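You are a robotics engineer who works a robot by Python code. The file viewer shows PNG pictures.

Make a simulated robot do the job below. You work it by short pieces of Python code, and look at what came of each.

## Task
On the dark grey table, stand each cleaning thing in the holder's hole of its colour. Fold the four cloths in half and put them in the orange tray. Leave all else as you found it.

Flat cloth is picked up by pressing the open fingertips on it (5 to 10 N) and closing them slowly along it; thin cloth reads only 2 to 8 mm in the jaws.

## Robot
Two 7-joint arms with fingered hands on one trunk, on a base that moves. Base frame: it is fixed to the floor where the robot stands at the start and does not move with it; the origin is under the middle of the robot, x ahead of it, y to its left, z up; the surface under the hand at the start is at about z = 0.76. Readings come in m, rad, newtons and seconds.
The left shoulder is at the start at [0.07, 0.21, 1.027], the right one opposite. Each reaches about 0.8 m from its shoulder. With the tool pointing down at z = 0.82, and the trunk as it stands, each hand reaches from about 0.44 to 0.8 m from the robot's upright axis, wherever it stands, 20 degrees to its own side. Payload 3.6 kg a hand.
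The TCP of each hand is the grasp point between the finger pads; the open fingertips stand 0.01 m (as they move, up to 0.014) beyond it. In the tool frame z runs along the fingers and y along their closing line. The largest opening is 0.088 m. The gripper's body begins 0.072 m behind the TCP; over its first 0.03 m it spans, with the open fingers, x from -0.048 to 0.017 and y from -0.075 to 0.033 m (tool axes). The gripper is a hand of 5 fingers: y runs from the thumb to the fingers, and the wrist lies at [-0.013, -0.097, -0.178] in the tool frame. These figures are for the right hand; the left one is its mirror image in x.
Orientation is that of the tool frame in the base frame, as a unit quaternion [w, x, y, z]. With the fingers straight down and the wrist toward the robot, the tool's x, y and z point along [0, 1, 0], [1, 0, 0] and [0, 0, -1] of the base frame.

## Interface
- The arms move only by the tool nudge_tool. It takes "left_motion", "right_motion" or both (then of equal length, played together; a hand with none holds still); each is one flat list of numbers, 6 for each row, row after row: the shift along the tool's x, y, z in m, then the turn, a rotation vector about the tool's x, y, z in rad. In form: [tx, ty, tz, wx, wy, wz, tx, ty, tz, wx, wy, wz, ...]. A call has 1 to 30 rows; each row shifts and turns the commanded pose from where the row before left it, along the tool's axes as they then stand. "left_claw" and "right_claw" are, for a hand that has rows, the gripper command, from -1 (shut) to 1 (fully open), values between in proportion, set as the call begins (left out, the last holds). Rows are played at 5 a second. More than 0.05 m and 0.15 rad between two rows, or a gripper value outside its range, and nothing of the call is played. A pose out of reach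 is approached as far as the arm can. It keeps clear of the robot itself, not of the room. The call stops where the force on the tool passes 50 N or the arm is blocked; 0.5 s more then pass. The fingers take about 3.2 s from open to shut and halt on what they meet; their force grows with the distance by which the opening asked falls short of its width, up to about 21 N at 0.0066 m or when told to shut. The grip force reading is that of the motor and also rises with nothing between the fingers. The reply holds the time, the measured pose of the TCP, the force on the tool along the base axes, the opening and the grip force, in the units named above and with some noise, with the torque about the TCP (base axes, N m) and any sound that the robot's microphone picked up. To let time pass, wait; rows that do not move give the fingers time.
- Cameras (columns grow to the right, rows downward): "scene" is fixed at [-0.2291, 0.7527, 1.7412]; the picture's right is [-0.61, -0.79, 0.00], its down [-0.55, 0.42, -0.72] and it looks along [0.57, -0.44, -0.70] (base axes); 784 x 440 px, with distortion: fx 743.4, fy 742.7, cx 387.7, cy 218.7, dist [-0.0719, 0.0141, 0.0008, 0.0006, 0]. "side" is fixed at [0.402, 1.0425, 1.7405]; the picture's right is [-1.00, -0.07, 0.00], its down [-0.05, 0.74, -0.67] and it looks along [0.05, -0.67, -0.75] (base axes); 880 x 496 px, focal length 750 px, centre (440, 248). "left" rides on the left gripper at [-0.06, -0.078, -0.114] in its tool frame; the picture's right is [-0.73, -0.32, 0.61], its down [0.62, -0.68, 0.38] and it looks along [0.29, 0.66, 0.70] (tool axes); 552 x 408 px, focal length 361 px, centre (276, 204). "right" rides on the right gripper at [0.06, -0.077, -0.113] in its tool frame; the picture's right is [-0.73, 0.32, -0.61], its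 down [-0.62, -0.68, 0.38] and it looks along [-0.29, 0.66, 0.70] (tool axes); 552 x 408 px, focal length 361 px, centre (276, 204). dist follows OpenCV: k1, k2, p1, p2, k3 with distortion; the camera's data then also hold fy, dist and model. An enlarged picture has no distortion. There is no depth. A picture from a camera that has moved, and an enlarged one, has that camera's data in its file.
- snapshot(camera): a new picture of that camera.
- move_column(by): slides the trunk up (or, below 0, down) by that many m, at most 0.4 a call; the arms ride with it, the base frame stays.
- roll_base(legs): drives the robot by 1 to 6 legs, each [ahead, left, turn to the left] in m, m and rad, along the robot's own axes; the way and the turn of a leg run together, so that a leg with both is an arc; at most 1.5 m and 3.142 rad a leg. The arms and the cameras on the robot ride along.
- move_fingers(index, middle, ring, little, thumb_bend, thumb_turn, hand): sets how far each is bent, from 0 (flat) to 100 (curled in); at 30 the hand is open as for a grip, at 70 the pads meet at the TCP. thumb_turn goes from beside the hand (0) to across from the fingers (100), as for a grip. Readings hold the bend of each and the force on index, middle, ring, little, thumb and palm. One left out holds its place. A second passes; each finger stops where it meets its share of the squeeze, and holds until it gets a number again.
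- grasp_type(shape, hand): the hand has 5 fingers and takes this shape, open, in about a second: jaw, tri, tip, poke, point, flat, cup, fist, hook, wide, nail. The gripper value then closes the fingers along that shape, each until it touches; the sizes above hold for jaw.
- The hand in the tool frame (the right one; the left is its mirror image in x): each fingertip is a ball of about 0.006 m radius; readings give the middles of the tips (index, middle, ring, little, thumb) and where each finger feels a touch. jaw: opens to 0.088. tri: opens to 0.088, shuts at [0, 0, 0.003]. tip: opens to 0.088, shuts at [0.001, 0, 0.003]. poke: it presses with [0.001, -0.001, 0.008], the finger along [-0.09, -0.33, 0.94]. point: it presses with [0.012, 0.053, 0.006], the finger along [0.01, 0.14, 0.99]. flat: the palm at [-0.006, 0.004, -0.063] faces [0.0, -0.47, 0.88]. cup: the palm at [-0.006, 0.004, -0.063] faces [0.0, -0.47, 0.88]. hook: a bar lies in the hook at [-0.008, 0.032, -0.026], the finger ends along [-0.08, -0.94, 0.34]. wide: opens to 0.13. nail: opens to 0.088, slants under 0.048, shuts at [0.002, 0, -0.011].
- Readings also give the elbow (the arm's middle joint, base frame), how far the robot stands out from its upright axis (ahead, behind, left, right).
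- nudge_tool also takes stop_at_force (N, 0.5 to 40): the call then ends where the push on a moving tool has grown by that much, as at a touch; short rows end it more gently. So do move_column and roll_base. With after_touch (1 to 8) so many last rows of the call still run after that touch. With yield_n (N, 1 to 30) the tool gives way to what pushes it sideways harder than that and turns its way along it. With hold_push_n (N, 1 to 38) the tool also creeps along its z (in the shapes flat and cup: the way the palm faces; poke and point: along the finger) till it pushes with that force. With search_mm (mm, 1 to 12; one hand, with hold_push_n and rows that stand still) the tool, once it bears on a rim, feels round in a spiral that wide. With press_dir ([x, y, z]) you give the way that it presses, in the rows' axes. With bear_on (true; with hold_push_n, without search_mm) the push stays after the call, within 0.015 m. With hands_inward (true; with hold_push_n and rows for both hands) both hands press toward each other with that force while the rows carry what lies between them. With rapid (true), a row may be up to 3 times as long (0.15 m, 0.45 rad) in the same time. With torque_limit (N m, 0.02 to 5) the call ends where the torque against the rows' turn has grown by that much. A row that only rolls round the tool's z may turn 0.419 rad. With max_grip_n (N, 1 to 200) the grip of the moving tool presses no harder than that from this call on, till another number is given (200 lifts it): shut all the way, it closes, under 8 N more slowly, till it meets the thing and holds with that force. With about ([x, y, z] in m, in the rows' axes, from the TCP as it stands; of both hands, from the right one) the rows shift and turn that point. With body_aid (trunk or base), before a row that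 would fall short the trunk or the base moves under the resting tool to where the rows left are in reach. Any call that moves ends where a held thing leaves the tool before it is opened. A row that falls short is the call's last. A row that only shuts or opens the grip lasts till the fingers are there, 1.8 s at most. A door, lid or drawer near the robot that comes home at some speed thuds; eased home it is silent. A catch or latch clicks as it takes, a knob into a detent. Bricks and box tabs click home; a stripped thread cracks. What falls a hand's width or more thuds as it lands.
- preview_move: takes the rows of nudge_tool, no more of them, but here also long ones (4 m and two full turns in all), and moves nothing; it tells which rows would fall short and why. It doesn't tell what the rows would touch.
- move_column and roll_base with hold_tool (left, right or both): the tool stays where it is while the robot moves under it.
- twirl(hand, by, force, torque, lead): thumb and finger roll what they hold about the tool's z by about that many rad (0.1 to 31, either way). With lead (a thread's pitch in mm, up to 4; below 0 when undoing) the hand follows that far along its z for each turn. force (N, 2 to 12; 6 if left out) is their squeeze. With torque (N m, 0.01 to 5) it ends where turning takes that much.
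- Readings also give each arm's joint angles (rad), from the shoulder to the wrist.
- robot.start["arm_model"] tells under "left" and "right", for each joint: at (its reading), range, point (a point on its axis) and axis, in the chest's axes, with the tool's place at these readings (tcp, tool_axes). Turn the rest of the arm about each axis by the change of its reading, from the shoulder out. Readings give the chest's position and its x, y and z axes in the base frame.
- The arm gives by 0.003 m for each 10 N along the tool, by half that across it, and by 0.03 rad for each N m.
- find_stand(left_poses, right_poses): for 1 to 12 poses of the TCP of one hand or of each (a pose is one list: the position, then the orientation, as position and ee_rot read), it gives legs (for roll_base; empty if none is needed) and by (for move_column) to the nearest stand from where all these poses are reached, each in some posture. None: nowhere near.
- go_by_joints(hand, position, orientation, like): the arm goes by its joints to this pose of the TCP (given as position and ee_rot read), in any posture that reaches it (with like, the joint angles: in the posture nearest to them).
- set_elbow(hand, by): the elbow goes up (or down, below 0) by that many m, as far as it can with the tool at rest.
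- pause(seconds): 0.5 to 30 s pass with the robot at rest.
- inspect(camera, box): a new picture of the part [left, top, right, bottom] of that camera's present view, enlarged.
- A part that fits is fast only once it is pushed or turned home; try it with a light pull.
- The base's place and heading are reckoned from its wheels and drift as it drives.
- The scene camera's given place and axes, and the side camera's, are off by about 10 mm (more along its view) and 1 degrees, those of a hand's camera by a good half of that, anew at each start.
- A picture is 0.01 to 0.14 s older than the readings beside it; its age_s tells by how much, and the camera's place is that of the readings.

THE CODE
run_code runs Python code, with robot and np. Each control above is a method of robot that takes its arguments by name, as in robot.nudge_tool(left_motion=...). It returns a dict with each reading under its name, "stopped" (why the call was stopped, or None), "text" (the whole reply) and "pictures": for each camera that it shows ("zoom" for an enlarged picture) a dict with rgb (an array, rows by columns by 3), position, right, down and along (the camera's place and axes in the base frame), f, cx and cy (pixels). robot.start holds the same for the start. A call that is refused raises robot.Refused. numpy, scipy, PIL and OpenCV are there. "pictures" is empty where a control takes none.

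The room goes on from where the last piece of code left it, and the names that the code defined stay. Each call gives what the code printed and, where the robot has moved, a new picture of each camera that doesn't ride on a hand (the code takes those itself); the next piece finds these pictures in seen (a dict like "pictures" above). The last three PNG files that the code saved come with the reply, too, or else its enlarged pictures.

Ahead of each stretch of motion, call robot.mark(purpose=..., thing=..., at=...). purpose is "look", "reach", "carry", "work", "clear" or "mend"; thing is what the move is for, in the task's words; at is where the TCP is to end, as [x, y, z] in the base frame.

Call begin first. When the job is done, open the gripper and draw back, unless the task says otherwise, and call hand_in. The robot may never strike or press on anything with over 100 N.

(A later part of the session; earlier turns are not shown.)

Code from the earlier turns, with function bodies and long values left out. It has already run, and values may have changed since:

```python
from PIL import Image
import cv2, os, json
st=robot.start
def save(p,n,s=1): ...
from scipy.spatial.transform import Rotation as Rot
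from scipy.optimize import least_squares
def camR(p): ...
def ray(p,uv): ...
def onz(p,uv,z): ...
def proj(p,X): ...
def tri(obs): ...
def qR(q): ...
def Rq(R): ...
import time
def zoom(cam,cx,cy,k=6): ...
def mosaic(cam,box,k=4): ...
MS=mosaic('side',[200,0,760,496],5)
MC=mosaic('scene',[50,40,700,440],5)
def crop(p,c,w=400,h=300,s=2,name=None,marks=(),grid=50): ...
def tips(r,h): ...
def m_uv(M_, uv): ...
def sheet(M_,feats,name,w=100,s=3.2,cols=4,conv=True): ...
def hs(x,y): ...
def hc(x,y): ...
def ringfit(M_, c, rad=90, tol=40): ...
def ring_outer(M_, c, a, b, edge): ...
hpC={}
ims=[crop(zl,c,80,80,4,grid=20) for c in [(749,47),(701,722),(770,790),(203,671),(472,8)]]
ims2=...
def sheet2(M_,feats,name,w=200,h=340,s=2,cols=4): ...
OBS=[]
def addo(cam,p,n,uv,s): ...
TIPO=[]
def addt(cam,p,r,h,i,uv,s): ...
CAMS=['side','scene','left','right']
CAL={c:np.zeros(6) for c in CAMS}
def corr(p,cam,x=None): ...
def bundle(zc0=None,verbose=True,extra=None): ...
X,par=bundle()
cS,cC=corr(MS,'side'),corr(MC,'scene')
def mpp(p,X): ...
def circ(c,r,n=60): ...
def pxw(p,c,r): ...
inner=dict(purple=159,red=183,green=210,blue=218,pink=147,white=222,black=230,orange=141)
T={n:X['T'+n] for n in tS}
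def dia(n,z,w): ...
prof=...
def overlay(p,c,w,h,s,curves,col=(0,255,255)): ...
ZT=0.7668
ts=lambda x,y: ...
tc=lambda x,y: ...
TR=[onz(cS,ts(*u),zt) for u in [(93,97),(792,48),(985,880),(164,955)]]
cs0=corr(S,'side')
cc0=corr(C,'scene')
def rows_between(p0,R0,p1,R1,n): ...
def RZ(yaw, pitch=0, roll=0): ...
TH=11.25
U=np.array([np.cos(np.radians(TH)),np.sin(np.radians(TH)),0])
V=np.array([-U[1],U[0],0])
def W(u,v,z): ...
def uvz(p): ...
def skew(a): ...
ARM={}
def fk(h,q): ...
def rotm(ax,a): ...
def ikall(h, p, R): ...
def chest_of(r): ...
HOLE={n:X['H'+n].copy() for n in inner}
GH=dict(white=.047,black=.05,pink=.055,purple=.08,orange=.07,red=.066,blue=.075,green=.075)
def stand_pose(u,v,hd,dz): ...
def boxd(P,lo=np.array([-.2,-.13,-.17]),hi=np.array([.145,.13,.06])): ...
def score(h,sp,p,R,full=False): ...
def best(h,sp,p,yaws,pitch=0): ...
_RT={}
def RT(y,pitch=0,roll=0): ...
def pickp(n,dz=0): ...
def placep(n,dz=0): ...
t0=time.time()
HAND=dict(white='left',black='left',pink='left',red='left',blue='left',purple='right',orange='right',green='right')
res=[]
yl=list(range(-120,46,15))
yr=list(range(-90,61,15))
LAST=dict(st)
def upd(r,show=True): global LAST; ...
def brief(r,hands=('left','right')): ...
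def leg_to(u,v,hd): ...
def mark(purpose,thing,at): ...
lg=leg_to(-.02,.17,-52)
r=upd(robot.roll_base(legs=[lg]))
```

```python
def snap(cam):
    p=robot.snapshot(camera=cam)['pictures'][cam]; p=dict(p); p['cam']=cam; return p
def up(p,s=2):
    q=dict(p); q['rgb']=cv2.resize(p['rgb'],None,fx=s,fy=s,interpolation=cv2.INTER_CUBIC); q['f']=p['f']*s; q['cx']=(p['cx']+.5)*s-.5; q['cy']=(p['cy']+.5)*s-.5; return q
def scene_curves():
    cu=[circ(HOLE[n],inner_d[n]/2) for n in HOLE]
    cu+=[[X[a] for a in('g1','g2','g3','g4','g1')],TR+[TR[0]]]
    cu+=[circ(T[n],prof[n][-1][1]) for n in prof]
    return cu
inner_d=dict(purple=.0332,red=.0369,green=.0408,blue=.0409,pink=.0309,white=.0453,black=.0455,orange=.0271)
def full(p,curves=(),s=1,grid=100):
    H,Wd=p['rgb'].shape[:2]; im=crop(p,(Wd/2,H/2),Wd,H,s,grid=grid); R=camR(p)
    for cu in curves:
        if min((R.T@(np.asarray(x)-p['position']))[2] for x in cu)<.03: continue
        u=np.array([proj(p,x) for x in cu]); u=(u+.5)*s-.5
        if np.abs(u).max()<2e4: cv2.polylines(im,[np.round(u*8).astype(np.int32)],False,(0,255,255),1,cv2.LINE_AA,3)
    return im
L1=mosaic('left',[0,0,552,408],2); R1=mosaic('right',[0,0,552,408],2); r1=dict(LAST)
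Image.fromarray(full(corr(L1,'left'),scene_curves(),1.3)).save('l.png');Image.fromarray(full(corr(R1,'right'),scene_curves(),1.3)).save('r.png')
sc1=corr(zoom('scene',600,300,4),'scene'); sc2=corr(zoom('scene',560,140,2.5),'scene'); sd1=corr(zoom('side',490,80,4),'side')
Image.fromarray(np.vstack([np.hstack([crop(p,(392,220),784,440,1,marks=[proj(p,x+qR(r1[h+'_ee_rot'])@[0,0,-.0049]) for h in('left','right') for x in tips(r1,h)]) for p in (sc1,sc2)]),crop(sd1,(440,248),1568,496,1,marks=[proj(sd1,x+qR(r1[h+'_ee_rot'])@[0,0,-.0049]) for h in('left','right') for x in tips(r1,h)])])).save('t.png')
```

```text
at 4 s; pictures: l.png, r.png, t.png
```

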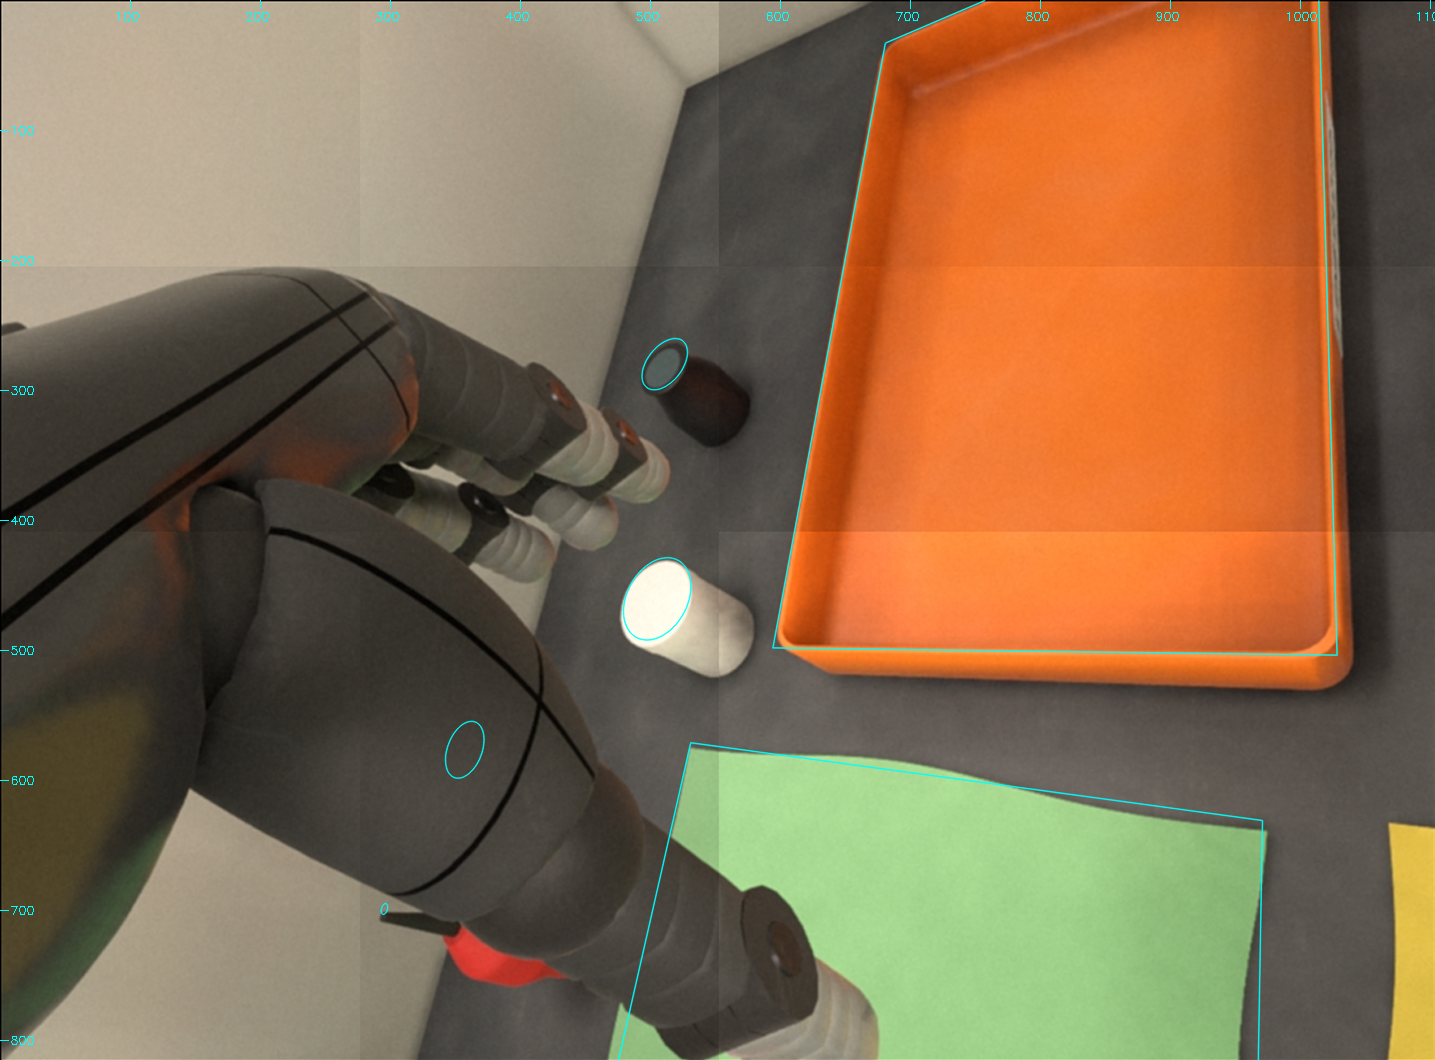

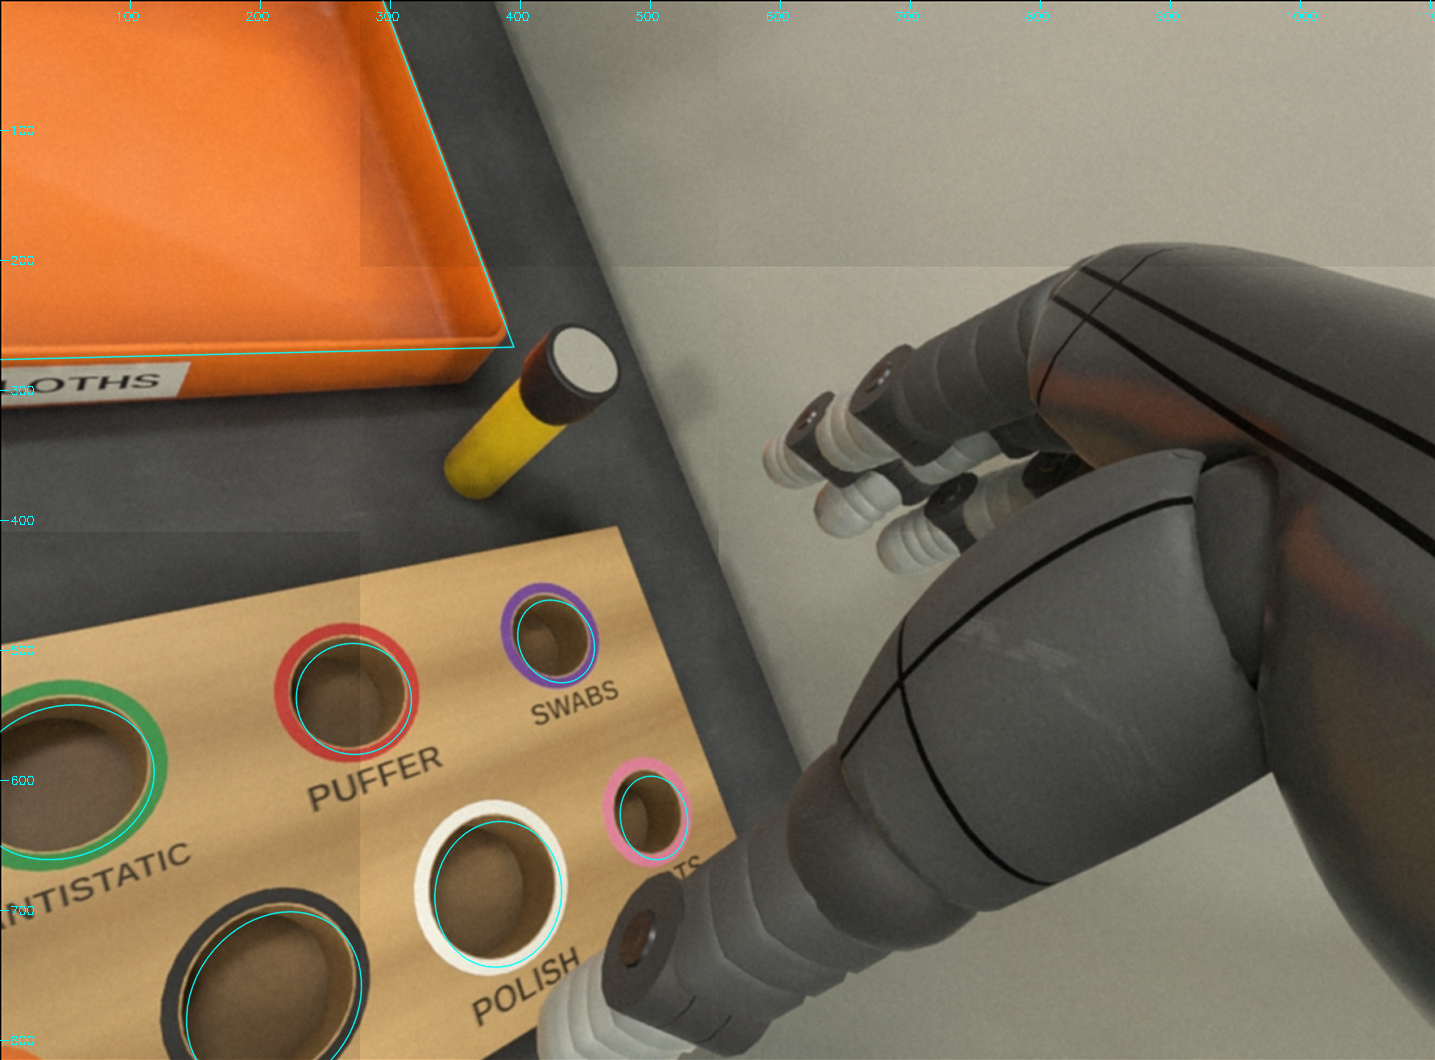

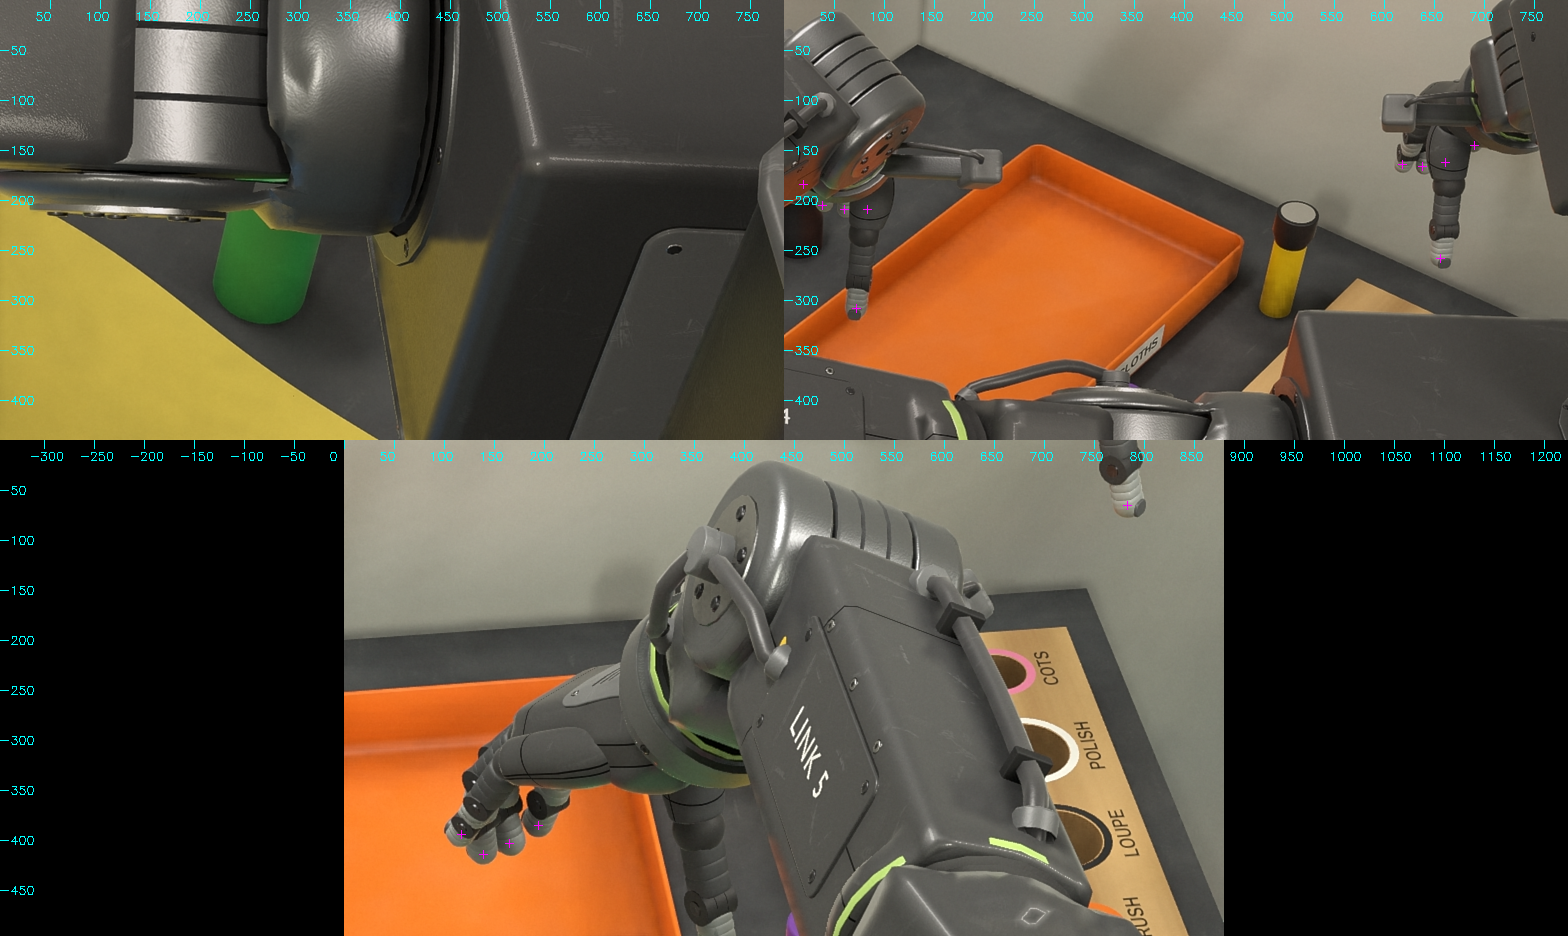

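```python
def samp(p,uv):
    uv=np.asarray(uv,np.float32).reshape(1,-1,2); return cv2.remap(p['rgb'].astype(np.float32),uv[...,0],uv[...,1],cv2.INTER_LINEAR,borderMode=cv2.BORDER_CONSTANT,borderValue=(np.nan,)*3)[0]
def projn(p,Xs):
    c=(np.asarray(Xs,float)-p['position'])@camR(p); return np.stack([p['f']*c[...,0]/c[...,2]+p['cx'],p.get('fy',p['f'])*c[...,1]/c[...,2]+p['cy']],-1)
def fit_edge_circle(p,c,r,search=.003,arc=(0,360),fixr=False,it=3,minc=12):
    # strongest radial colour edge round a horizontal circle; returns centre, radius, inliers
    c=np.array(c,float)
    for k in range(it):
        A=np.radians(np.arange(arc[0],arc[1],4.)); rr=r+np.linspace(-search,search,41); pts=[]
        for a in A:
            d=np.array([np.cos(a),np.sin(a),0]); s=samp(p,projn(p,c+rr[:,None]*d))
            if np.isnan(s).any(): continue
            g=np.linalg.norm(s[4:]-s[:-4],axis=1); i=g.argmax()
            if g[i]<minc or i==0 or i==len(g)-1: continue
            w=np.clip(g-.7*g[i],0,None)*(abs(np.arange(len(g))-i)<6); pts.append((c+d*(w@rr[2:-2])/w.sum())[:2])
        pts=np.array(pts)
        if len(pts)<8: return None
        s=least_squares(lambda v:np.linalg.norm(pts-v[:2],axis=1)-(r if fixr else v[2]),[c[0],c[1],r],loss='cauchy',f_scale=.0003,x_scale=.001)
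        c[:2]=s.x[:2]; r=r if fixr else s.x[2]; search=max(search*.6,.0013)
    return c,r,int((abs(s.fun)<.0004).sum()),len(A)
RO={}
for n in HOLE:
    o=fit_edge_circle(cS,HOLE[n],inner_d[n]/2+.005,.002); RO[n]=o[1]; print(n,o[0]-HOLE[n],o[1:])
cR1=corr(R1,'right'); cL1=corr(L1,'left')
newobs=[]
for n in('purple','red','pink','white','black','green'):
    o=fit_edge_circle(cR1,HOLE[n]+W(.002,0,0),RO[n],.0025); print(n,uvz(o[0]-HOLE[n]),o[1:]); newobs.append(('right',R1,'H'+n,proj(cR1,o[0]),.7 if n not in('black','green') else 1.2))
o=fit_edge_circle(cL1,T['black'],.0118,.002);print(o[0]-T['black'],o[1:]); newobs.append(('left',L1,'Tblack',proj(cL1,o[0]),.7))
o=fit_edge_circle(cL1,T['white'],.0216,.003);print(o[0]-T['white'],o[1:]); newobs.append(('left',L1,'Twhite',proj(cL1,o[0]),1.))
ims=[crop(L1,c,60,60,5,grid=10) for c in [(530,575),(974,639),(1067,633),(528,68),(293,705)]]
ims2=[crop(R1,(475,405),60,60,5,grid=10),crop(R1,(450,277),75,75,4,grid=10),crop(sc2,(657,255),60,60,5,grid=10),crop(sc2,(72,305),60,60,5,grid=10),crop(sc2,(513,213),60,60,5,grid=10)]
Image.fromarray(np.vstack([np.hstack(ims),np.hstack(ims2)])).save('hl.png')
```

```text
purple [-0.     -0.0002  0.    ] (np.float64(0.02127762298117041), 89, 90)
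red [-0.     -0.0003  0.    ] (np.float64(0.02324692578245931), 90, 90)
green [-0.     -0.0004  0.    ] (np.float64(0.02523376897582097), 90, 90)
blue [-0.     -0.0003  0.    ] (np.float64(0.025230785041029845), 90, 90)
pink [ 0.0001 -0.0002  0.    ] (np.float64(0.02043337033003614), 41, 90)
white [ 0.0001 -0.0004  0.    ] (np.float64(0.027363498490248325), 90, 90)
black [ 0.0001 -0.0003  0.    ] (np.float64(0.027224386375458817), 90, 90)
orange [ 0.     -0.0001  0.    ] (np.float64(0.01832833893956156), 74, 90)
purple [0.0028 0.0015 0.    ] (np.float64(0.021149842219002866), 90, 90)
red [0.0027 0.0011 0.    ] (np.float64(0.023158090157266484), 90, 90)
pink [0.0031 0.0017 0.    ] (np.float64(0.020367733110852417), 35, 90)
white [0.0031 0.0011 0.    ] (np.float64(0.027300526967286506), 90, 90)
black [0.0029 0.001  0.    ] (np.float64(0.027063687073489877), 63, 90)
green [0.0026 0.0009 0.    ] (np.float64(0.02520885230730247), 59, 90)
Traceback (most recent call last):
  File "code18", line 29, in <module>
    o=fit_edge_circle(cL1,T['black'],.0118,.002);print(o[0]-T['black'],o[1:]); newobs.append(('left',L1,'Tblack',proj(cL1,o[0]),.7))
                                                       ~^^^
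TypeError: 'NoneType' object is not subscriptable
at 4 s; pictures: none, as the robot has not moved
```

```python
o=fit_edge_circle(cL1,T['black']+W(0,.001,0),.0118,.003,minc=6);print(o)
o=fit_edge_circle(cL1,T['white']+W(0,.002,0),.0216,.004);print(o)
ims=[crop(L1,c,60,60,5,grid=10) for c in [(530,575),(974,639),(1067,633),(528,68),(293,705)]]
ims2=[crop(R1,(475,405),60,60,5,grid=10),crop(R1,(450,277),75,75,4,grid=10),crop(sc2,(657,255),60,60,5,grid=10),crop(sc2,(72,305),60,60,5,grid=10),crop(sc2,(513,213),60,60,5,grid=10)]
ims3=[crop(L1,(511,281),60,60,5,grid=10),crop(L1,(504,463),75,75,4,grid=10),crop(sd1,(784,62),60,60,5,grid=10),crop(sd1,(194,380),60,60,5,grid=10),crop(sd1,(150,404),75,75,4,grid=10)]
Image.fromarray(np.vstack([np.hstack(ims),np.hstack(ims2),np.hstack(ims3)])).save('hl.png')
```

```text
(array([0.7298, 0.0008, 0.8223]), np.float64(0.012172074684052262), 80, 90)
(array([0.6697, 0.1271, 0.8203]), np.float64(0.021856834084874682), 69, 90)
at 4 s; pictures: hl.png
```

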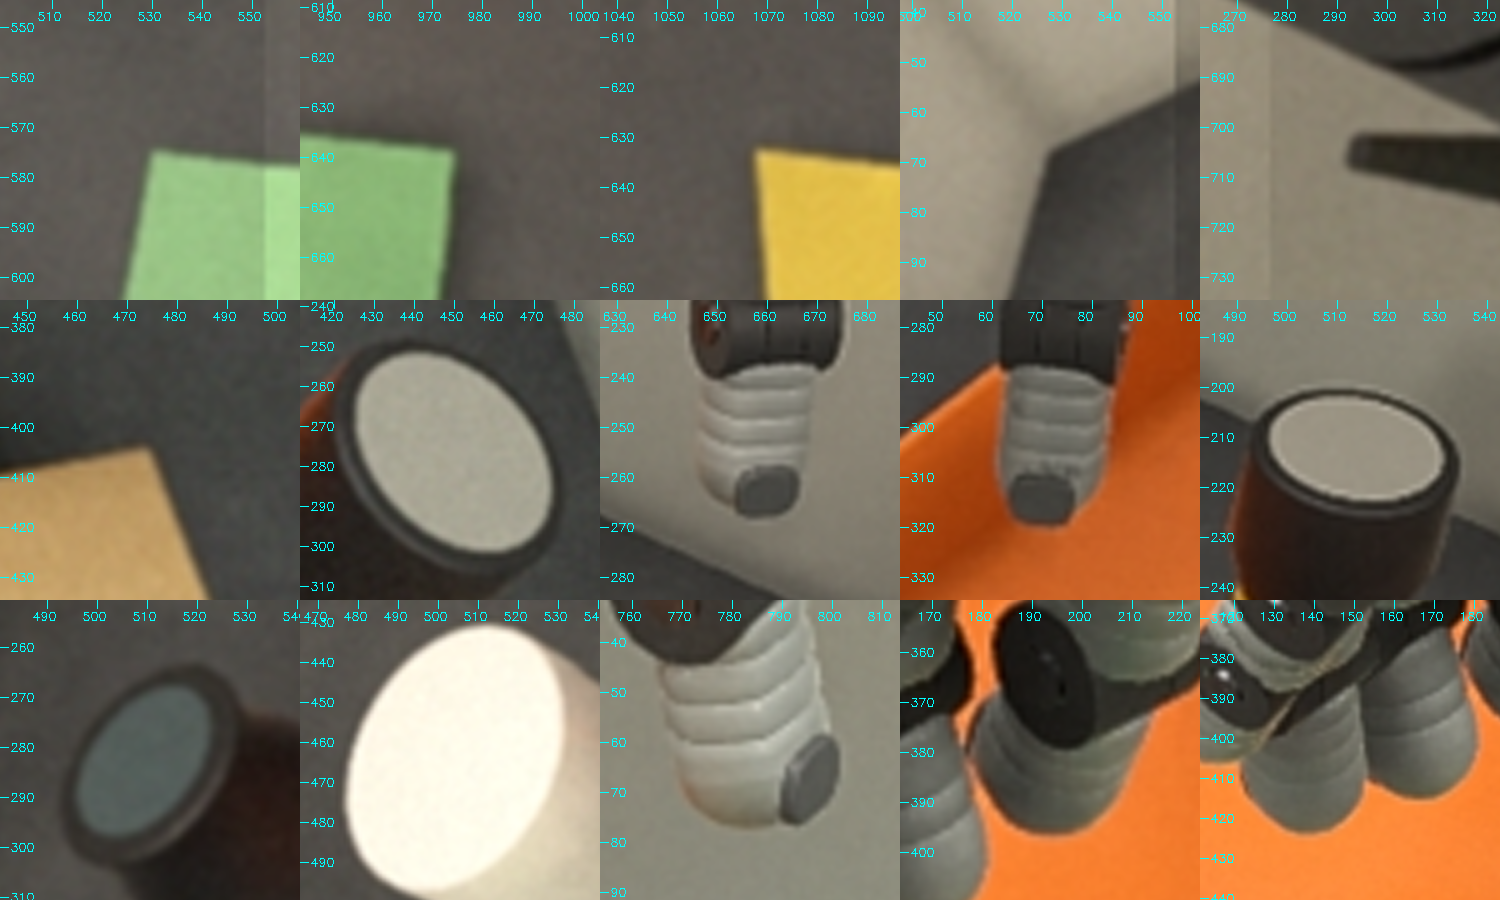

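```python
for o in OBS: o[1]['stand']=0
for o in TIPO: o[1]['stand']=0
STAND=1
def slim(p): 
    q={k:p[k] for k in ('position','right','down','along','f','cx','cy')}; q['stand']=STAND; return q
def addo(cam,p,n,uv,s): OBS.append((cam,slim(p),n,np.array(uv,float),s))
def addt(cam,p,r,h,i,uv,s): TIPO.append((cam,slim(p),tips(r,h)[i],qR(r[h+'_ee_rot']),i,np.array(uv,float),s))
# ring centres in the fixed views by plane fit
OBS=[o for o in OBS if o[2][0]!='H']
for n in HOLE:
    o=fit_edge_circle(cS,HOLE[n],RO[n],.002); addo('side',MS,'H'+n,proj(cS,o[0]),.7)
for n in hpC:
    o=fit_edge_circle(cC,HOLE[n],RO[n],.002); addo('scene',MC,'H'+n,proj(cC,o[0]),.7)
for o in newobs[:6]: addo(*o)
for n,uv in dict(g1=(530,574.6),g4=(974.5,639),y0=(1067.3,632.2),Tred=(294.3,705),Tblack=proj(cL1,[.7298,.0008,.8223]),Twhite=proj(cL1,[.6697,.1271,.8203])).items(): addo('left',L1,n,uv,1.)
addo('right',R1,'h1',(474.6,404.2),1.); addo('right',R1,'Tyellow',(450.7,276.6),1.); addo('scene',sc2,'Tyellow',(513.7,211.8),.7)
addt('scene',sc2,r1,'right',4,(656.5,257),2);addt('scene',sc2,r1,'left',4,(72.5,308),2)
addt('side',sd1,r1,'right',4,(783.5,62.5),3);addt('side',sd1,r1,'left',0,(194.5,381),3);addt('side',sd1,r1,'left',2,(137.5,408.5),3);addt('side',sd1,r1,'left',1,(165.5,400),3)
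SOFF={0:np.zeros(3),1:np.zeros(3)}; REF=1
def soff(p,s):
    R=rotm('z',s[2]); q=dict(p); q['position']=R@np.asarray(p['position'])+[s[0],s[1],0]
    for k in('right','down','along'): q[k]=R@np.asarray(p[k])
    return q
def bundle(zc0=None,verbose=True,extra=None):
    names=sorted({o[2] for o in OBS}); X0=[]
    for n in names:
        ob=[(corr(o[1],o[0]),o[3]) for o in OBS if o[2]==n]
        X0.append(X[n] if n in X else tri(ob)[0])
    sts=[s for s in SOFF if s!=REF]
    key=lambda c,p:(c,tuple(np.round(p['position'],5)),p['stand'] if c in('left','right') else -1)
    views=sorted({key(o[0],o[1]) for o in OBS}|{key(o[0],o[1]) for o in TIPO}); vp={}
    for o in OBS+TIPO: 
        R=camR(o[1]);Uu,_,Vt=np.linalg.svd(R); vp[key(o[0],o[1])]=(np.asarray(o[1]['position'],float),Uu@Vt)
    hv=[k for k in views if k[0] in('left','right')]
    nb=28+3*len(sts); nv=nb+3*len(hv); ni={n:i for i,n in enumerate(names)}
    ov=np.array([views.index(key(o[0],o[1])) for o in OBS]); on=np.array([ni[o[2]] for o in OBS]); ouv=np.array([(o[3]-[o[1]['cx'],o[1]['cy']])/o[1]['f'] for o in OBS]); ow=np.array([o[1]['f']/o[4] for o in OBS])
    ic=[i for i,n in enumerate(names) if n[0] in 'gpby']; ih=[i for i,n in enumerate(names) if n[0] in 'Hh']
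    def res(v,parts=False):
        cal={c:v[6*i:6*i+6] for i,c in enumerate(CAMS)}; zc,zh,dz,dy=v[24:28]; so={s:v[28+3*i:31+3*i] for i,s in enumerate(sts)}; so[REF]=np.zeros(3)
        nz=v[nb:nv].reshape(-1,3); Xs=v[nv:].reshape(-1,3); out=[]
        dR={c:Rot.from_rotvec(cal[c][3:]).as_matrix() for c in CAMS}; Rs={s:rotm('z',so[s][2]) for s in so}
        for c in CAMS: out.append(cal[c]/([.006,.006,.01,.01,.01,.01] if c in('side','scene') else [.0035,.0035,.005,.006,.006,.006]))
        for s in sts: out.append(so[s]/[.006,.006,.01])
        out.append(nz.ravel()/.0005)
        Ps=[];RR=[]
        for k in views:
            p,R=vp[k]; p=p+R@cal[k[0]][:3]; R=R@dR[k[0]]
            if k[2]>=0: p=Rs[k[2]]@(p+nz[hv.index(k)])+[so[k[2]][0],so[k[2]][1],0]; R=Rs[k[2]]@R
            Ps.append(p);RR.append(R)
        Ps=np.array(Ps);RR=np.array(RR)
        c_=np.einsum('nji,nj->ni',RR[ov],Xs[on]-Ps[ov]); ro=(c_[:,:2]/c_[:,2:]-ouv)*ow[:,None]; out.append(ro.ravel()); rt=[]
        for c,p,T_,R,i,uv,s in TIPO:
            k=views.index(key(c,p)); sd=p['stand']; x=Rs[sd]@(T_+R@[0,dy*(1 if i<4 else -1),dz]+(nz[hv.index(views[k])] if c in('left','right') else 0))+[so[sd][0],so[sd][1],0]
            c_=RR[k].T@(x-Ps[k]); rt.append((c_[:2]/c_[2]*p['f']+[p['cx'],p['cy']]-uv)/s)
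        out.append(np.ravel(rt)); out+=[(Xs[ic,2]-zc)/.0005,(Xs[ih,2]-zh)/.0002,[(zc-.762)/.006 if zc0 is None else (zc-zc0)/.0007,dz/.006,dy/.003]]
        if extra: out.append(extra(dict(zip(names,Xs))))
        if parts: return ro,np.array(rt)
        return np.concatenate(out)
    v0=np.r_[np.concatenate([CAL[c] for c in CAMS]),par,np.ravel([SOFF[s] for s in sts]),np.zeros(3*len(hv)),np.ravel(X0)]
    s=least_squares(res,v0,x_scale=.01,loss='soft_l1',max_nfev=60); v=s.x
    for i,c in enumerate(CAMS): CAL[c]=v[6*i:6*i+6].copy()
    for i,s_ in enumerate(sts): SOFF[s_]=v[28+3*i:31+3*i].copy()
    Xn=dict(zip(names,v[nv:].reshape(-1,3))); sd=np.sqrt(np.diag(np.linalg.inv(s.jac.T@s.jac))); ro,rt=res(v,True)
    print('cost',round(s.cost,1),'zc,zh,dz,dy',v[24:28],sd[24:28],SOFF)
    if verbose:
        print(CAL)
        for i,n in enumerate(names):
            if n[0] in 'HT' or verbose>1: print(n,uvz(Xn[n]),'d',uvz(Xn[n]-X.get(n,Xn[n])),'sd',sd[nv+3*i:nv+3+3*i])
        print('big',[(o[0],o[2],np.round(r,1).tolist()) for o,r in zip(OBS,ro) if np.abs(r).max()>1.2]); print('tips',np.round(rt,1).tolist())
    return Xn,v[24:28]
X,par=bundle()
```

```text
cost 102.2 zc,zh,dz,dy [ 0.769   0.7992 -0.0055 -0.0003] [0.003  0.0031 0.0029 0.0005] {0: array([-0.0001, -0.0017,  0.0037]), 1: array([0., 0., 0.])}
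{'side': array([ 0.0041, -0.0035, -0.0046, -0.0079, -0.0018, -0.0077]), 'scene': array([ 0.0091, -0.0035,  0.0128, -0.0017, -0.0266, -0.0012]), 'left': array([ 0.0003,  0.0004, -0.0003,  0.0017,  0.0121, -0.0107]), 'right': array([-0.0023,  0.0042,  0.0037, -0.0019,  0.0087, -0.0028])}
Hblack [ 0.2135 -0.198   0.7992] d [ 0.0007 -0.0005  0.0011] sd [0.001  0.0019 0.0031]
Hblue [ 0.2886 -0.0843  0.7992] d [ 0.0001 -0.0005  0.0011] sd [0.0008 0.0017 0.0031]
Hgreen [ 0.289  -0.1639  0.7993] d [ 0.0003 -0.0004  0.0011] sd [0.0009 0.0018 0.0031]
Horange [ 0.2131 -0.1303  0.7992] d [ 0.0003 -0.0004  0.0011] sd [0.001  0.0018 0.0031]
Hpink [ 0.2142 -0.3374  0.7992] d [ 0.0012 -0.0004  0.0011] sd [0.0011 0.0022 0.0031]
Hpurple [ 0.2898 -0.3233  0.7992] d [ 0.001  -0.0002  0.0011] sd [0.001  0.0021 0.0031]
Hred [ 0.2894 -0.2435  0.7993] d [ 0.0006 -0.0003  0.0011] sd [0.0009 0.0019 0.0031]
Hwhite [ 0.2139 -0.2696  0.7992] d [ 0.001  -0.0005  0.0011] sd [0.001  0.002  0.0031]
Tblack [ 0.716  -0.1439  0.8234] d [0.0006 0.0002 0.0011] sd [0.0013 0.002  0.0032]
Tblue [0.7412 0.3382 0.888 ] d [-0.001   0.0005  0.0014] sd [0.0013 0.0021 0.0031]
Torange [ 0.3632 -0.0225  0.8676] d [-0.0003 -0.0006  0.0009] sd [0.0007 0.0017 0.0031]
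Tpink [0.779  0.075  0.8316] d [-0.0001  0.0006  0.0014] sd [0.0014 0.002  0.0031]
Tpurple [ 0.3576 -0.0762  0.8612] d [-0.0001 -0.0006  0.0008] sd [0.0007 0.0017 0.0031]
Tred [0.7223 0.1467 0.8891] d [-0.0006  0.0005  0.0014] sd [0.0011 0.0018 0.003 ]
Twhite [ 0.6818 -0.0083  0.8215] d [0.0001 0.0004 0.0012] sd [0.0011 0.0018 0.0031]
Tyellow [ 0.4512 -0.433   0.7629] d [0. 0. 0.] sd [0.0039 0.0055 0.0065]
big [('scene', 'g4', [-0.1, 2.0]), ('right', 'Tyellow', [0.3, -29.3]), ('scene', 'Tyellow', [0.4, 1.4])]
tips [[-0.2, -0.8], [-0.3, 0.0], [-0.2, 0.2], [0.2, 0.3], [0.1, 0.6], [-0.4, 0.6], [0.1, 0.5], [-0.2, 0.5], [0.2, 0.9], [-0.1, 0.4], [-0.2, -0.0], [0.7, 1.4], [-0.1, -0.6], [-1.0, -0.7], [-0.9, 0.2], [24.5, -0.0], [17.0, 0.3], [0.4, -3.4], [-0.3, -3.6], [0.2, -3.1], [-0.3, -3.9]]
at 4 s; pictures: none, as the robot has not moved
```

```python
for o in OBS+TIPO:
    if o[0] in('side','scene'):
        for k in('position','right','down','along'): o[1][k]=(MS if o[0]=='side' else MC)[k]
X['Tyellow']=T['yellow']
X,par=bundle()
```

```text
cost 17.0 zc,zh,dz,dy [ 0.7683  0.7986 -0.0053 -0.    ] [0.0028 0.0029 0.0027 0.0004] {0: array([-0.0001,  0.0009,  0.0024]), 1: array([0., 0., 0.])}
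{'side': array([ 0.0017,  0.0008, -0.0037, -0.0062, -0.0001, -0.0079]), 'scene': array([ 0.004 , -0.0035,  0.0128, -0.0029, -0.0241, -0.0018]), 'left': array([ 0.0002,  0.0003,  0.0002, -0.0009,  0.0132, -0.0104]), 'right': array([-0.0018,  0.0031,  0.0029, -0.0067,  0.0035, -0.0022])}
Hblack [ 0.2137 -0.1961  0.7986] d [ 0.0002  0.0019 -0.0006] sd [0.0009 0.0014 0.0029]
Hblue [ 0.289  -0.0823  0.7986] d [ 0.0004  0.0021 -0.0006] sd [0.0008 0.0011 0.0029]
Hgreen [ 0.2893 -0.162   0.7986] d [ 0.0003  0.002  -0.0006] sd [0.0008 0.0013 0.0029]
Horange [ 0.2134 -0.1283  0.7986] d [ 0.0004  0.002  -0.0006] sd [0.0009 0.0013 0.0029]
Hpink [ 0.2142 -0.3356  0.7986] d [-0.      0.0018 -0.0006] sd [0.001  0.0016 0.0029]
Hpurple [ 0.2898 -0.3214  0.7986] d [ 0.0001  0.0019 -0.0006] sd [0.001  0.0016 0.0029]
Hred [ 0.2896 -0.2417  0.7986] d [ 0.0002  0.0018 -0.0006] sd [0.0009 0.0014 0.0029]
Hwhite [ 0.214  -0.2678  0.7986] d [ 0.0001  0.0018 -0.0006] sd [0.0009 0.0015 0.0029]
Tblack [ 0.7159 -0.1417  0.8224] d [-0.0001  0.0021 -0.001 ] sd [0.0012 0.0013 0.003 ]
Tblue [0.7416 0.3403 0.887 ] d [ 0.0004  0.0021 -0.001 ] sd [0.0013 0.0014 0.0029]
Torange [ 0.3638 -0.0203  0.8669] d [ 0.0006  0.0022 -0.0006] sd [0.0007 0.0011 0.0029]
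Tpink [0.779  0.077  0.8305] d [ 0.      0.002  -0.0011] sd [0.0013 0.0014 0.003 ]
Tpurple [ 0.3581 -0.074   0.8606] d [ 0.0005  0.0022 -0.0006] sd [0.0007 0.0011 0.0029]
Tred [0.7226 0.1487 0.888 ] d [ 0.0004  0.002  -0.0011] sd [0.0011 0.0011 0.0028]
Twhite [ 0.682  -0.0062  0.8206] d [ 0.0001  0.002  -0.001 ] sd [0.0011 0.0011 0.0029]
Tyellow [ 0.3726 -0.332   0.8641] d [-0.001   0.0043  0.0023] sd [0.0022 0.0028 0.004 ]
big [('scene', 'g4', [0.1, 2.0])]
tips [[0.1, -1.4], [-0.1, -0.4], [-0.5, -0.3], [0.5, 0.2], [0.1, 0.1], [-0.4, 0.1], [0.1, 0.1], [-0.2, -0.0], [0.2, 0.3], [-0.2, -0.1], [-0.3, -0.5], [0.6, 1.0], [0.2, -0.3], [-0.8, -0.5], [-0.7, 0.3], [0.6, 0.1], [0.4, -0.8], [-0.1, 0.0], [-0.2, 0.1], [0.3, 0.7], [-0.2, -0.2]]
at 4 s; pictures: none, as the robot has not moved
```

```python
from scipy.interpolate import CubicSpline, PchipInterpolator
from scipy.spatial.transform import Slerp
def refresh():
    global ZT,ZH
    for n in HOLE: HOLE[n]=X['H'+n].copy()
    for n in T:
        if 'T'+n in X: T[n]=X['T'+n].copy()
    ZT=par[0]-.0012; ZH=par[1]
refresh()
def cur(h): return np.array(LAST[h+'_position'],float),qR(LAST[h+'_ee_rot'])
def dense(h,wps,blend=.04,start=None):
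    # polyline through waypoints with rounded corners; orientation slerped along the way
    p0,R0=start or cur(h); Ps=[p0]+[np.asarray(w[0],float) for w in wps]; Rs=[R0]+[w[1] for w in wps]
    L=np.r_[0,np.cumsum([max(np.linalg.norm(b-a),1e-5) for a,b in zip(Ps,Ps[1:])])]
    ks=[i for i,R in enumerate(Rs) if R is not None]; sl=Slerp(L[ks],Rot.from_matrix([Rs[i] for i in ks]))
    s=np.linspace(0,L[-1],600); Pa=np.array(Ps); lin=lambda x:np.stack([np.interp(x,L,Pa[:,k]) for k in range(3)],-1); Pd=lin(s)
    for i in range(1,len(Ps)-1):
        b=min(blend,(L[i]-L[i-1])*(.5 if i>1 else .8),(L[i+1]-L[i])*(.5 if i<len(Ps)-2 else .8)); m=abs(s-L[i])<b; t=((s[m]-L[i]+b)/(2*b))[:,None]
        Pd[m]=(1-t)**2*lin(L[i]-b)+2*t*(1-t)*Pa[i]+t*t*lin(L[i]+b)
    return Pd,sl(np.clip(s,L[ks[0]],L[ks[-1]]))
def cost_of(d,step,rstep):
    Pd,Rd_=d; return np.r_[0,np.cumsum(np.maximum(np.linalg.norm(np.diff(Pd,axis=0),axis=1)/step,(Rd_[:-1].inv()*Rd_[1:]).magnitude()/rstep)+1e-9)]
def sample(d,c,n,ease):
    w=np.ones(n)
    if ease and n>=4: w[0]=.5;w[-1]=.35;w[-2]=.7
    t=np.r_[0,np.cumsum(w)]/w.sum()*c[-1]; Pd,Rd_=d
    return np.stack([np.interp(t,c,Pd[:,k]) for k in range(3)],-1),Slerp(c,Rd_)(np.clip(t,0,c[-1])).as_matrix()
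def torows(Ps,Rs):
    out=[]
    for i in range(1,len(Ps)): out+=list(Rs[i-1].T@(Ps[i]-Ps[i-1]))+list(Rot.from_matrix(Rs[i-1].T@Rs[i]).as_rotvec())
    return [float(x) for x in out]
PATH={}
def plan(left=None,right=None,step=.04,rstep=.13,blend=.04,ease=True,n=None,hold=0):
    D={h:dense(h,w,blend) for h,w in(('left',left),('right',right)) if w}; Cs={h:cost_of(D[h],step,rstep) for h in D}
    m=max(c[-1] for c in Cs.values()); n=n or int(np.ceil(m+(1.45 if ease and m>2.5 else 0))); n=max(n,1); out={}
    for h in D:
        PATH[h]=sample(D[h],Cs[h],n,ease and m>2.5); out[h+'_motion']=torows(*PATH[h])+[0.]*6*hold
    return out
def prev(kw):
    r=robot.preview_move(**{k:v for k,v in kw.items() if k.endswith('_motion')}); t=[l for l in r['text'].split('\n') if 'fingertips' not in l]; print('preview',len(list(kw.values())[0])//6,'rows:',t); return not any('would fall short' in l for l in t)
def claw(w): return float(np.clip(2*w/.088-1,-1,1))
def go(kw,show=True,**o):
    r=robot.nudge_tool(**kw,**o); upd(r,False)
    if show: brief(r,[h for h in('left','right') if h+'_motion' in kw])
    return r
def margins(h):
    sp=chest_of(LAST); print(h,'margins',[round(float(score(h,sp,p,R)),2) for p,R in zip(*PATH[h])])
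def tcp_for(h,c,R,xo=.002): return np.asarray(c)-R@np.array([xo if h=='left' else -xo,0,0])
Rw=RT(-60); pw=tcp_for('left',pickp('white'),Rw)
kw=plan(left=[(pw+[0,0,.10]-.03*Rw[:,1],Rw),(pw+[0,0,.045],Rw)],right=[(W(.12,-.26,.97),None),(W(0,-.27,.95),RT(20))]); prev(kw); margins('left'); margins('right')
```

```text
preview 12 rows: ['right hand would fall short: row 9, 10, 11, 12 (row 9: joint 7 at its end (1 is at the shoulder); short by 0.026 m and 0.122 rad; another posture of the arm reaches the last pose; with body_aid the robot looks for a place from which the rows are in reach)']
left margins [0.06, 0.1, 0.18, 0.27, 0.36, 0.46, 0.56, 0.68, 0.59, 0.61, 0.64, 0.67, 0.7]
right margins [0.38, 0.36, 0.28, 0.23, 0.19, 0.17, 0.16, 0.15, 0.16, 0.18, 0.2, 0.22, 0.23]
at 4 s; pictures: scene, side
```

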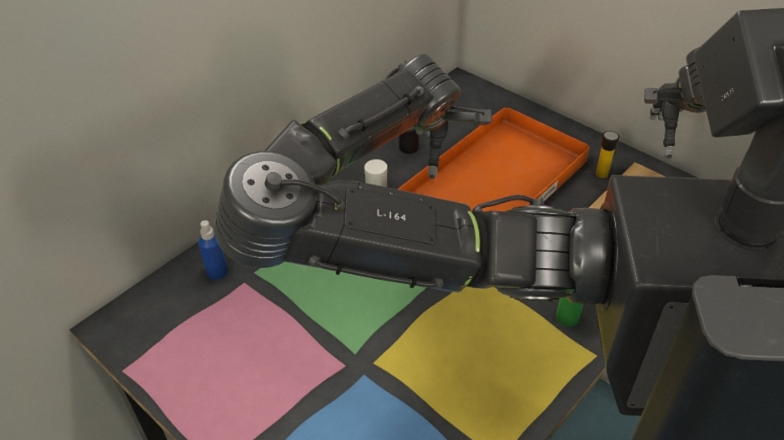

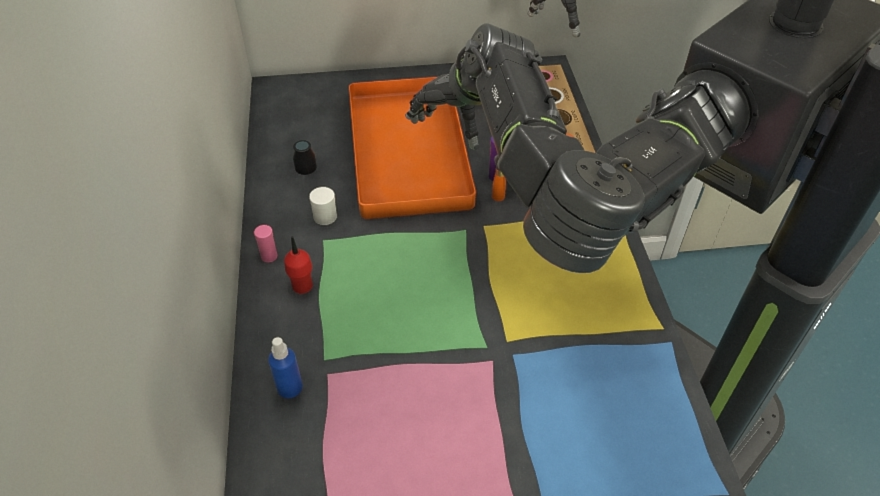

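```python
def track(h,Ps,Rs,q0=None,sp=None,show=True,gain=1.):
    # rough stand-in for the arm's own solver: least joint motion with a push away from limits
    cp,cR=sp or chest_of(LAST); q=np.array(LAST[h+'_joint angles'] if q0 is None else q0,float); rg=ARM[h]['rng']; mid=rg.mean(1); hw=(rg[:,1]-rg[:,0])/2; out=[]
    for p,R in zip(Ps,Rs):
        pc=cR.T@(p-cp);Rc=cR.T@R
        for it in range(14):
            pp,RR,P_,AX=fk(h,q); e=np.r_[pc-pp,Rot.from_matrix(Rc@RR.T).as_rotvec()*.3]; J=np.r_[np.cross(AX,pp-P_).T,AX.T*.3]
            Ji=J.T@np.linalg.inv(J@J.T+1e-4*np.eye(6)); x=(q-mid)/hw; g=-gain*.15*x**5
            dq=Ji@e+((np.eye(7)-Ji@J)@g if it<9 else 0); q=np.clip(q+dq*min(1,.2/np.abs(dq).max()),rg[:,0],rg[:,1])
        pp,RR,P_,AX=fk(h,q); out.append((q.copy(),cp+cR@P_[3],cp+cR@P_[5],np.linalg.norm(pc-pp),np.minimum(q-rg[:,0],rg[:,1]-q).min()))
    if show:
        E=np.array([uvz(o[1]) for o in out]); print(h,'q',out[-1][0].round(2),'err %.4f margin %.2f'%(max(o[3] for o in out),min(o[4] for o in out[1:])),'elbow min',E.min(0).round(2),'max',E.max(0).round(2))
    return out
def longprev(h,wps,n=1):
    p,R=cur(h); rows=[]
    for pn,Rn in wps: rows+=rows_between(p,R,np.asarray(pn),Rn,n); p,R=np.asarray(pn),Rn
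    return prev({h+'_motion':rows})
track('left',*PATH['left'])
for (u,v,z,y) in[(0,-.27,.95,-10),(0,-.29,.93,-25),(.02,-.3,.9,-40),(0,-.3,.88,-52),(.03,-.28,.9,-20)]:
    kw=plan(right=[(W(.12,-.26,.97),None),(W(u,v,z),RT(y))]); print(u,v,z,y); prev(kw); track('right',*PATH['right'])
for y1 in(-30,0,20):
    print(y1); wp=[]
    for n in('purple','green','orange'): wp+=[(pickp(n,.1),RT(y1)),(pickp(n),RT(y1)),(pickp(n,.1),RT(y1)),(placep(n,.1),RT(y1)),(placep(n),RT(y1)),(placep(n,.1),RT(y1))]
    longprev('right',wp)
wp=[]
for n,y1,y2 in(('white',-60,-100),('black',-40,-105),('pink',-10,-100),('red',-40,-105),('blue',-30,-110)): wp+=[(pickp(n,.14),RT(y1)),(pickp(n),RT(y1)),(pickp(n,.14),RT(y1)),(placep(n,.14),RT(y2)),(placep(n),RT(y2)),(placep(n,.14),RT(y2))]
longprev('left',wp)
```

```text
left q [ 0.78  1.17 -0.75  1.45  1.27 -0.96  0.02] err 0.0000 margin 0.10 elbow min [0.39 0.32 1.03] max [0.48 0.46 1.22]
0 -0.27 0.95 -10
preview 8 rows: ['right hand would fall short: row 8 (row 8: joint 4, 7 at its end (1 is at the shoulder); short by 0.006 m and 0.017 rad; another posture of the arm reaches the last pose; with body_aid the robot looks for a place from which the rows are in reach)']
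right q [ 1.62  1.67 -1.57  2.47 -1.59  0.96 -3.  ] err 0.0018 margin 0.00 elbow min [-0.38 -0.3   1.12] max [-0.07 -0.21  1.28]
0 -0.29 0.93 -25
preview 9 rows: ['every row is in reach']
right q [ 1.54  1.66 -1.58  2.49 -1.87  0.95 -2.69] err 0.0000 margin 0.01 elbow min [-0.38 -0.3   1.12] max [-0.07 -0.21  1.28]
0.02 -0.3 0.9 -40
preview 8 rows: ['every row is in reach']
right q [ 1.55  1.52 -1.72  2.49 -2.22  1.04 -2.2 ] err 0.0000 margin 0.01 elbow min [-0.35 -0.3   1.11] max [-0.07 -0.24  1.28]
0 -0.3 0.88 -52
preview 9 rows: ['right hand would fall short: row 6, 7, 8 (row 6: joint 4 at its end (1 is at the shoulder); short by 0.026 m and 0.0 rad; the last pose is in reach with the trunk moved by 0.05 m; with body_aid the robot looks for a place from which the rows are in reach)']
right q [ 1.45  1.54 -1.73  2.51 -2.4   1.12 -1.94] err 0.0144 margin 0.00 elbow min [-0.36 -0.3   1.11] max [-0.07 -0.24  1.28]
0.03 -0.28 0.9 -20
preview 8 rows: ['every row is in reach']
right q [ 1.52  1.53 -1.69  2.46 -1.99  0.88 -2.65] err 0.0000 margin 0.04 elbow min [-0.36 -0.3   1.11] max [-0.07 -0.24  1.28]
-30
preview 18 rows: ['every row is in reach']
0
preview 18 rows: ['right hand would fall short: row 4, 5, 6 (row 4: joint 7 at its end (1 is at the shoulder); short by 0.013 m and 0.0 rad; another posture of the arm reaches the last pose; with body_aid the robot looks for a place from which the rows are in reach)']
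20
preview 18 rows: ['right hand would fall short: row 4, 5, 6, 7 (row 4: joint 7 at its end (1 is at the shoulder); short by 0.168 m and 0.0 rad; another posture of the arm reaches the last pose; with body_aid the robot looks for a place from which the rows are in reach)']
Traceback (most recent call last):
  File "code23", line 28, in <module>
    longprev('left',wp)
    ~~~~~~~~^^^^^^^^^^^
  File "code23", line 18, in longprev
    return prev({h+'_motion':rows})
  File "code22", line 41, in prev
    r=robot.preview_move(**{k:v for k,v in kw.items() if k.endswith('_motion')}); t=[l for l in r['text'].split('\n') if 'fingertips' not in l]; print('preview',len(list(kw.values())[0])//6,'rows:',t); return not any('would fall short' in l for l in t)
Refused: row 16 goes too far
at 4 s; pictures: scene, side
```

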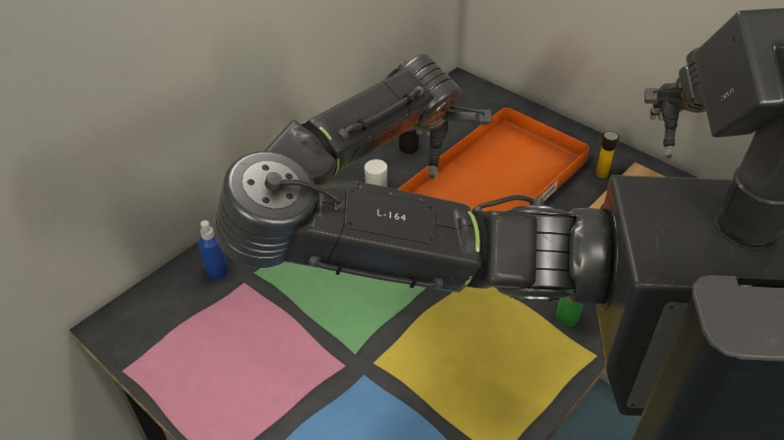

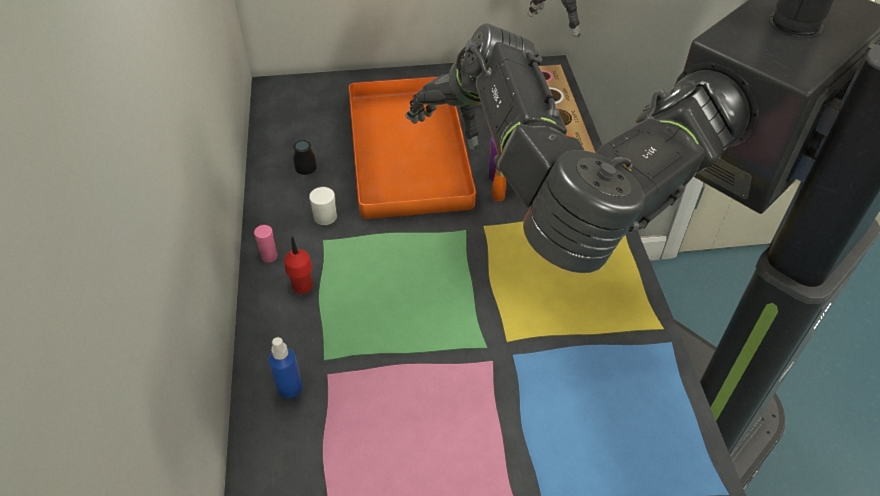

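```python
mark('reach','white polish jar',pw)
r=upd(robot.grasp_type(shape='tri',hand='left'),False); print(r['left_fingertips'],r['left_bend'])
kw=plan(left=[(pw+[0,0,.10]-.03*Rw[:,1],Rw),(pw+[0,0,.04],Rw)],right=[(W(.12,-.26,.97),None),(W(.02,-.29,.92),RT(-32))])
if prev(kw):
    r=go(kw,left_claw=claw(.066)); print(r['left_fingertips'],r['left_bend'],r['chest position'],r['robot x, y, heading'])
    L2=mosaic('left',[0,0,552,408],2); r2=dict(LAST); cL2=corr(L2,'left')
    Image.fromarray(full(cL2,scene_curves(),1.3)).save('l.png')
```

```text
[[-0.0072, 0.0488, 0.0017], [0.0074, 0.0491, 0.003], [0.0211, -0.0061, -0.0419], [0.0303, -0.007, -0.0476], [-0.0003, -0.0498, 0.0005]] [31.0, 30.0, 92.0, 93.0, 30.0, 97.0]
preview 9 rows: ['every row is in reach']
t 8.4 stopped: None
  > left joints allow a turn about the tool's z of: [0.873, -0.873]
  > right joints allow a turn about the tool's z of: [0.0, -0.349]
  left uvz [ 0.6791 -0.0075  0.8546] yaw -59.9 tilt 0.2 F [0.3, 0.0, 0.4] w 0.0653 g 0.1 q [0.64, 1.1, -0.53, 1.46, 1.18, -1.04, -0.0] elb [0.469 0.321 1.011]
  right uvz [ 0.0191 -0.2903  0.9192] yaw -31.9 tilt 0.4 F [-0.3, 0.1, 0.6] w 0.0877 g 0.0 q [2.08, 1.58, -2.17, 2.51, -2.06, 0.99, -2.42] elb [-0.364 -0.228  1.114]
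[[-0.0073, 0.0392, 0.0034], [0.007, 0.0397, 0.0031], [0.0203, -0.0054, -0.0472], [0.0304, -0.007, -0.0519], [0.0002, -0.0401, 0.0024]] [40.0, 40.0, 95.0, 96.0, 41.0, 99.0] [-0.0487, 0.1606, 1.1175] [-0.0508, 0.1607, -0.705]
at 8 s; pictures: scene, side, l.png
```

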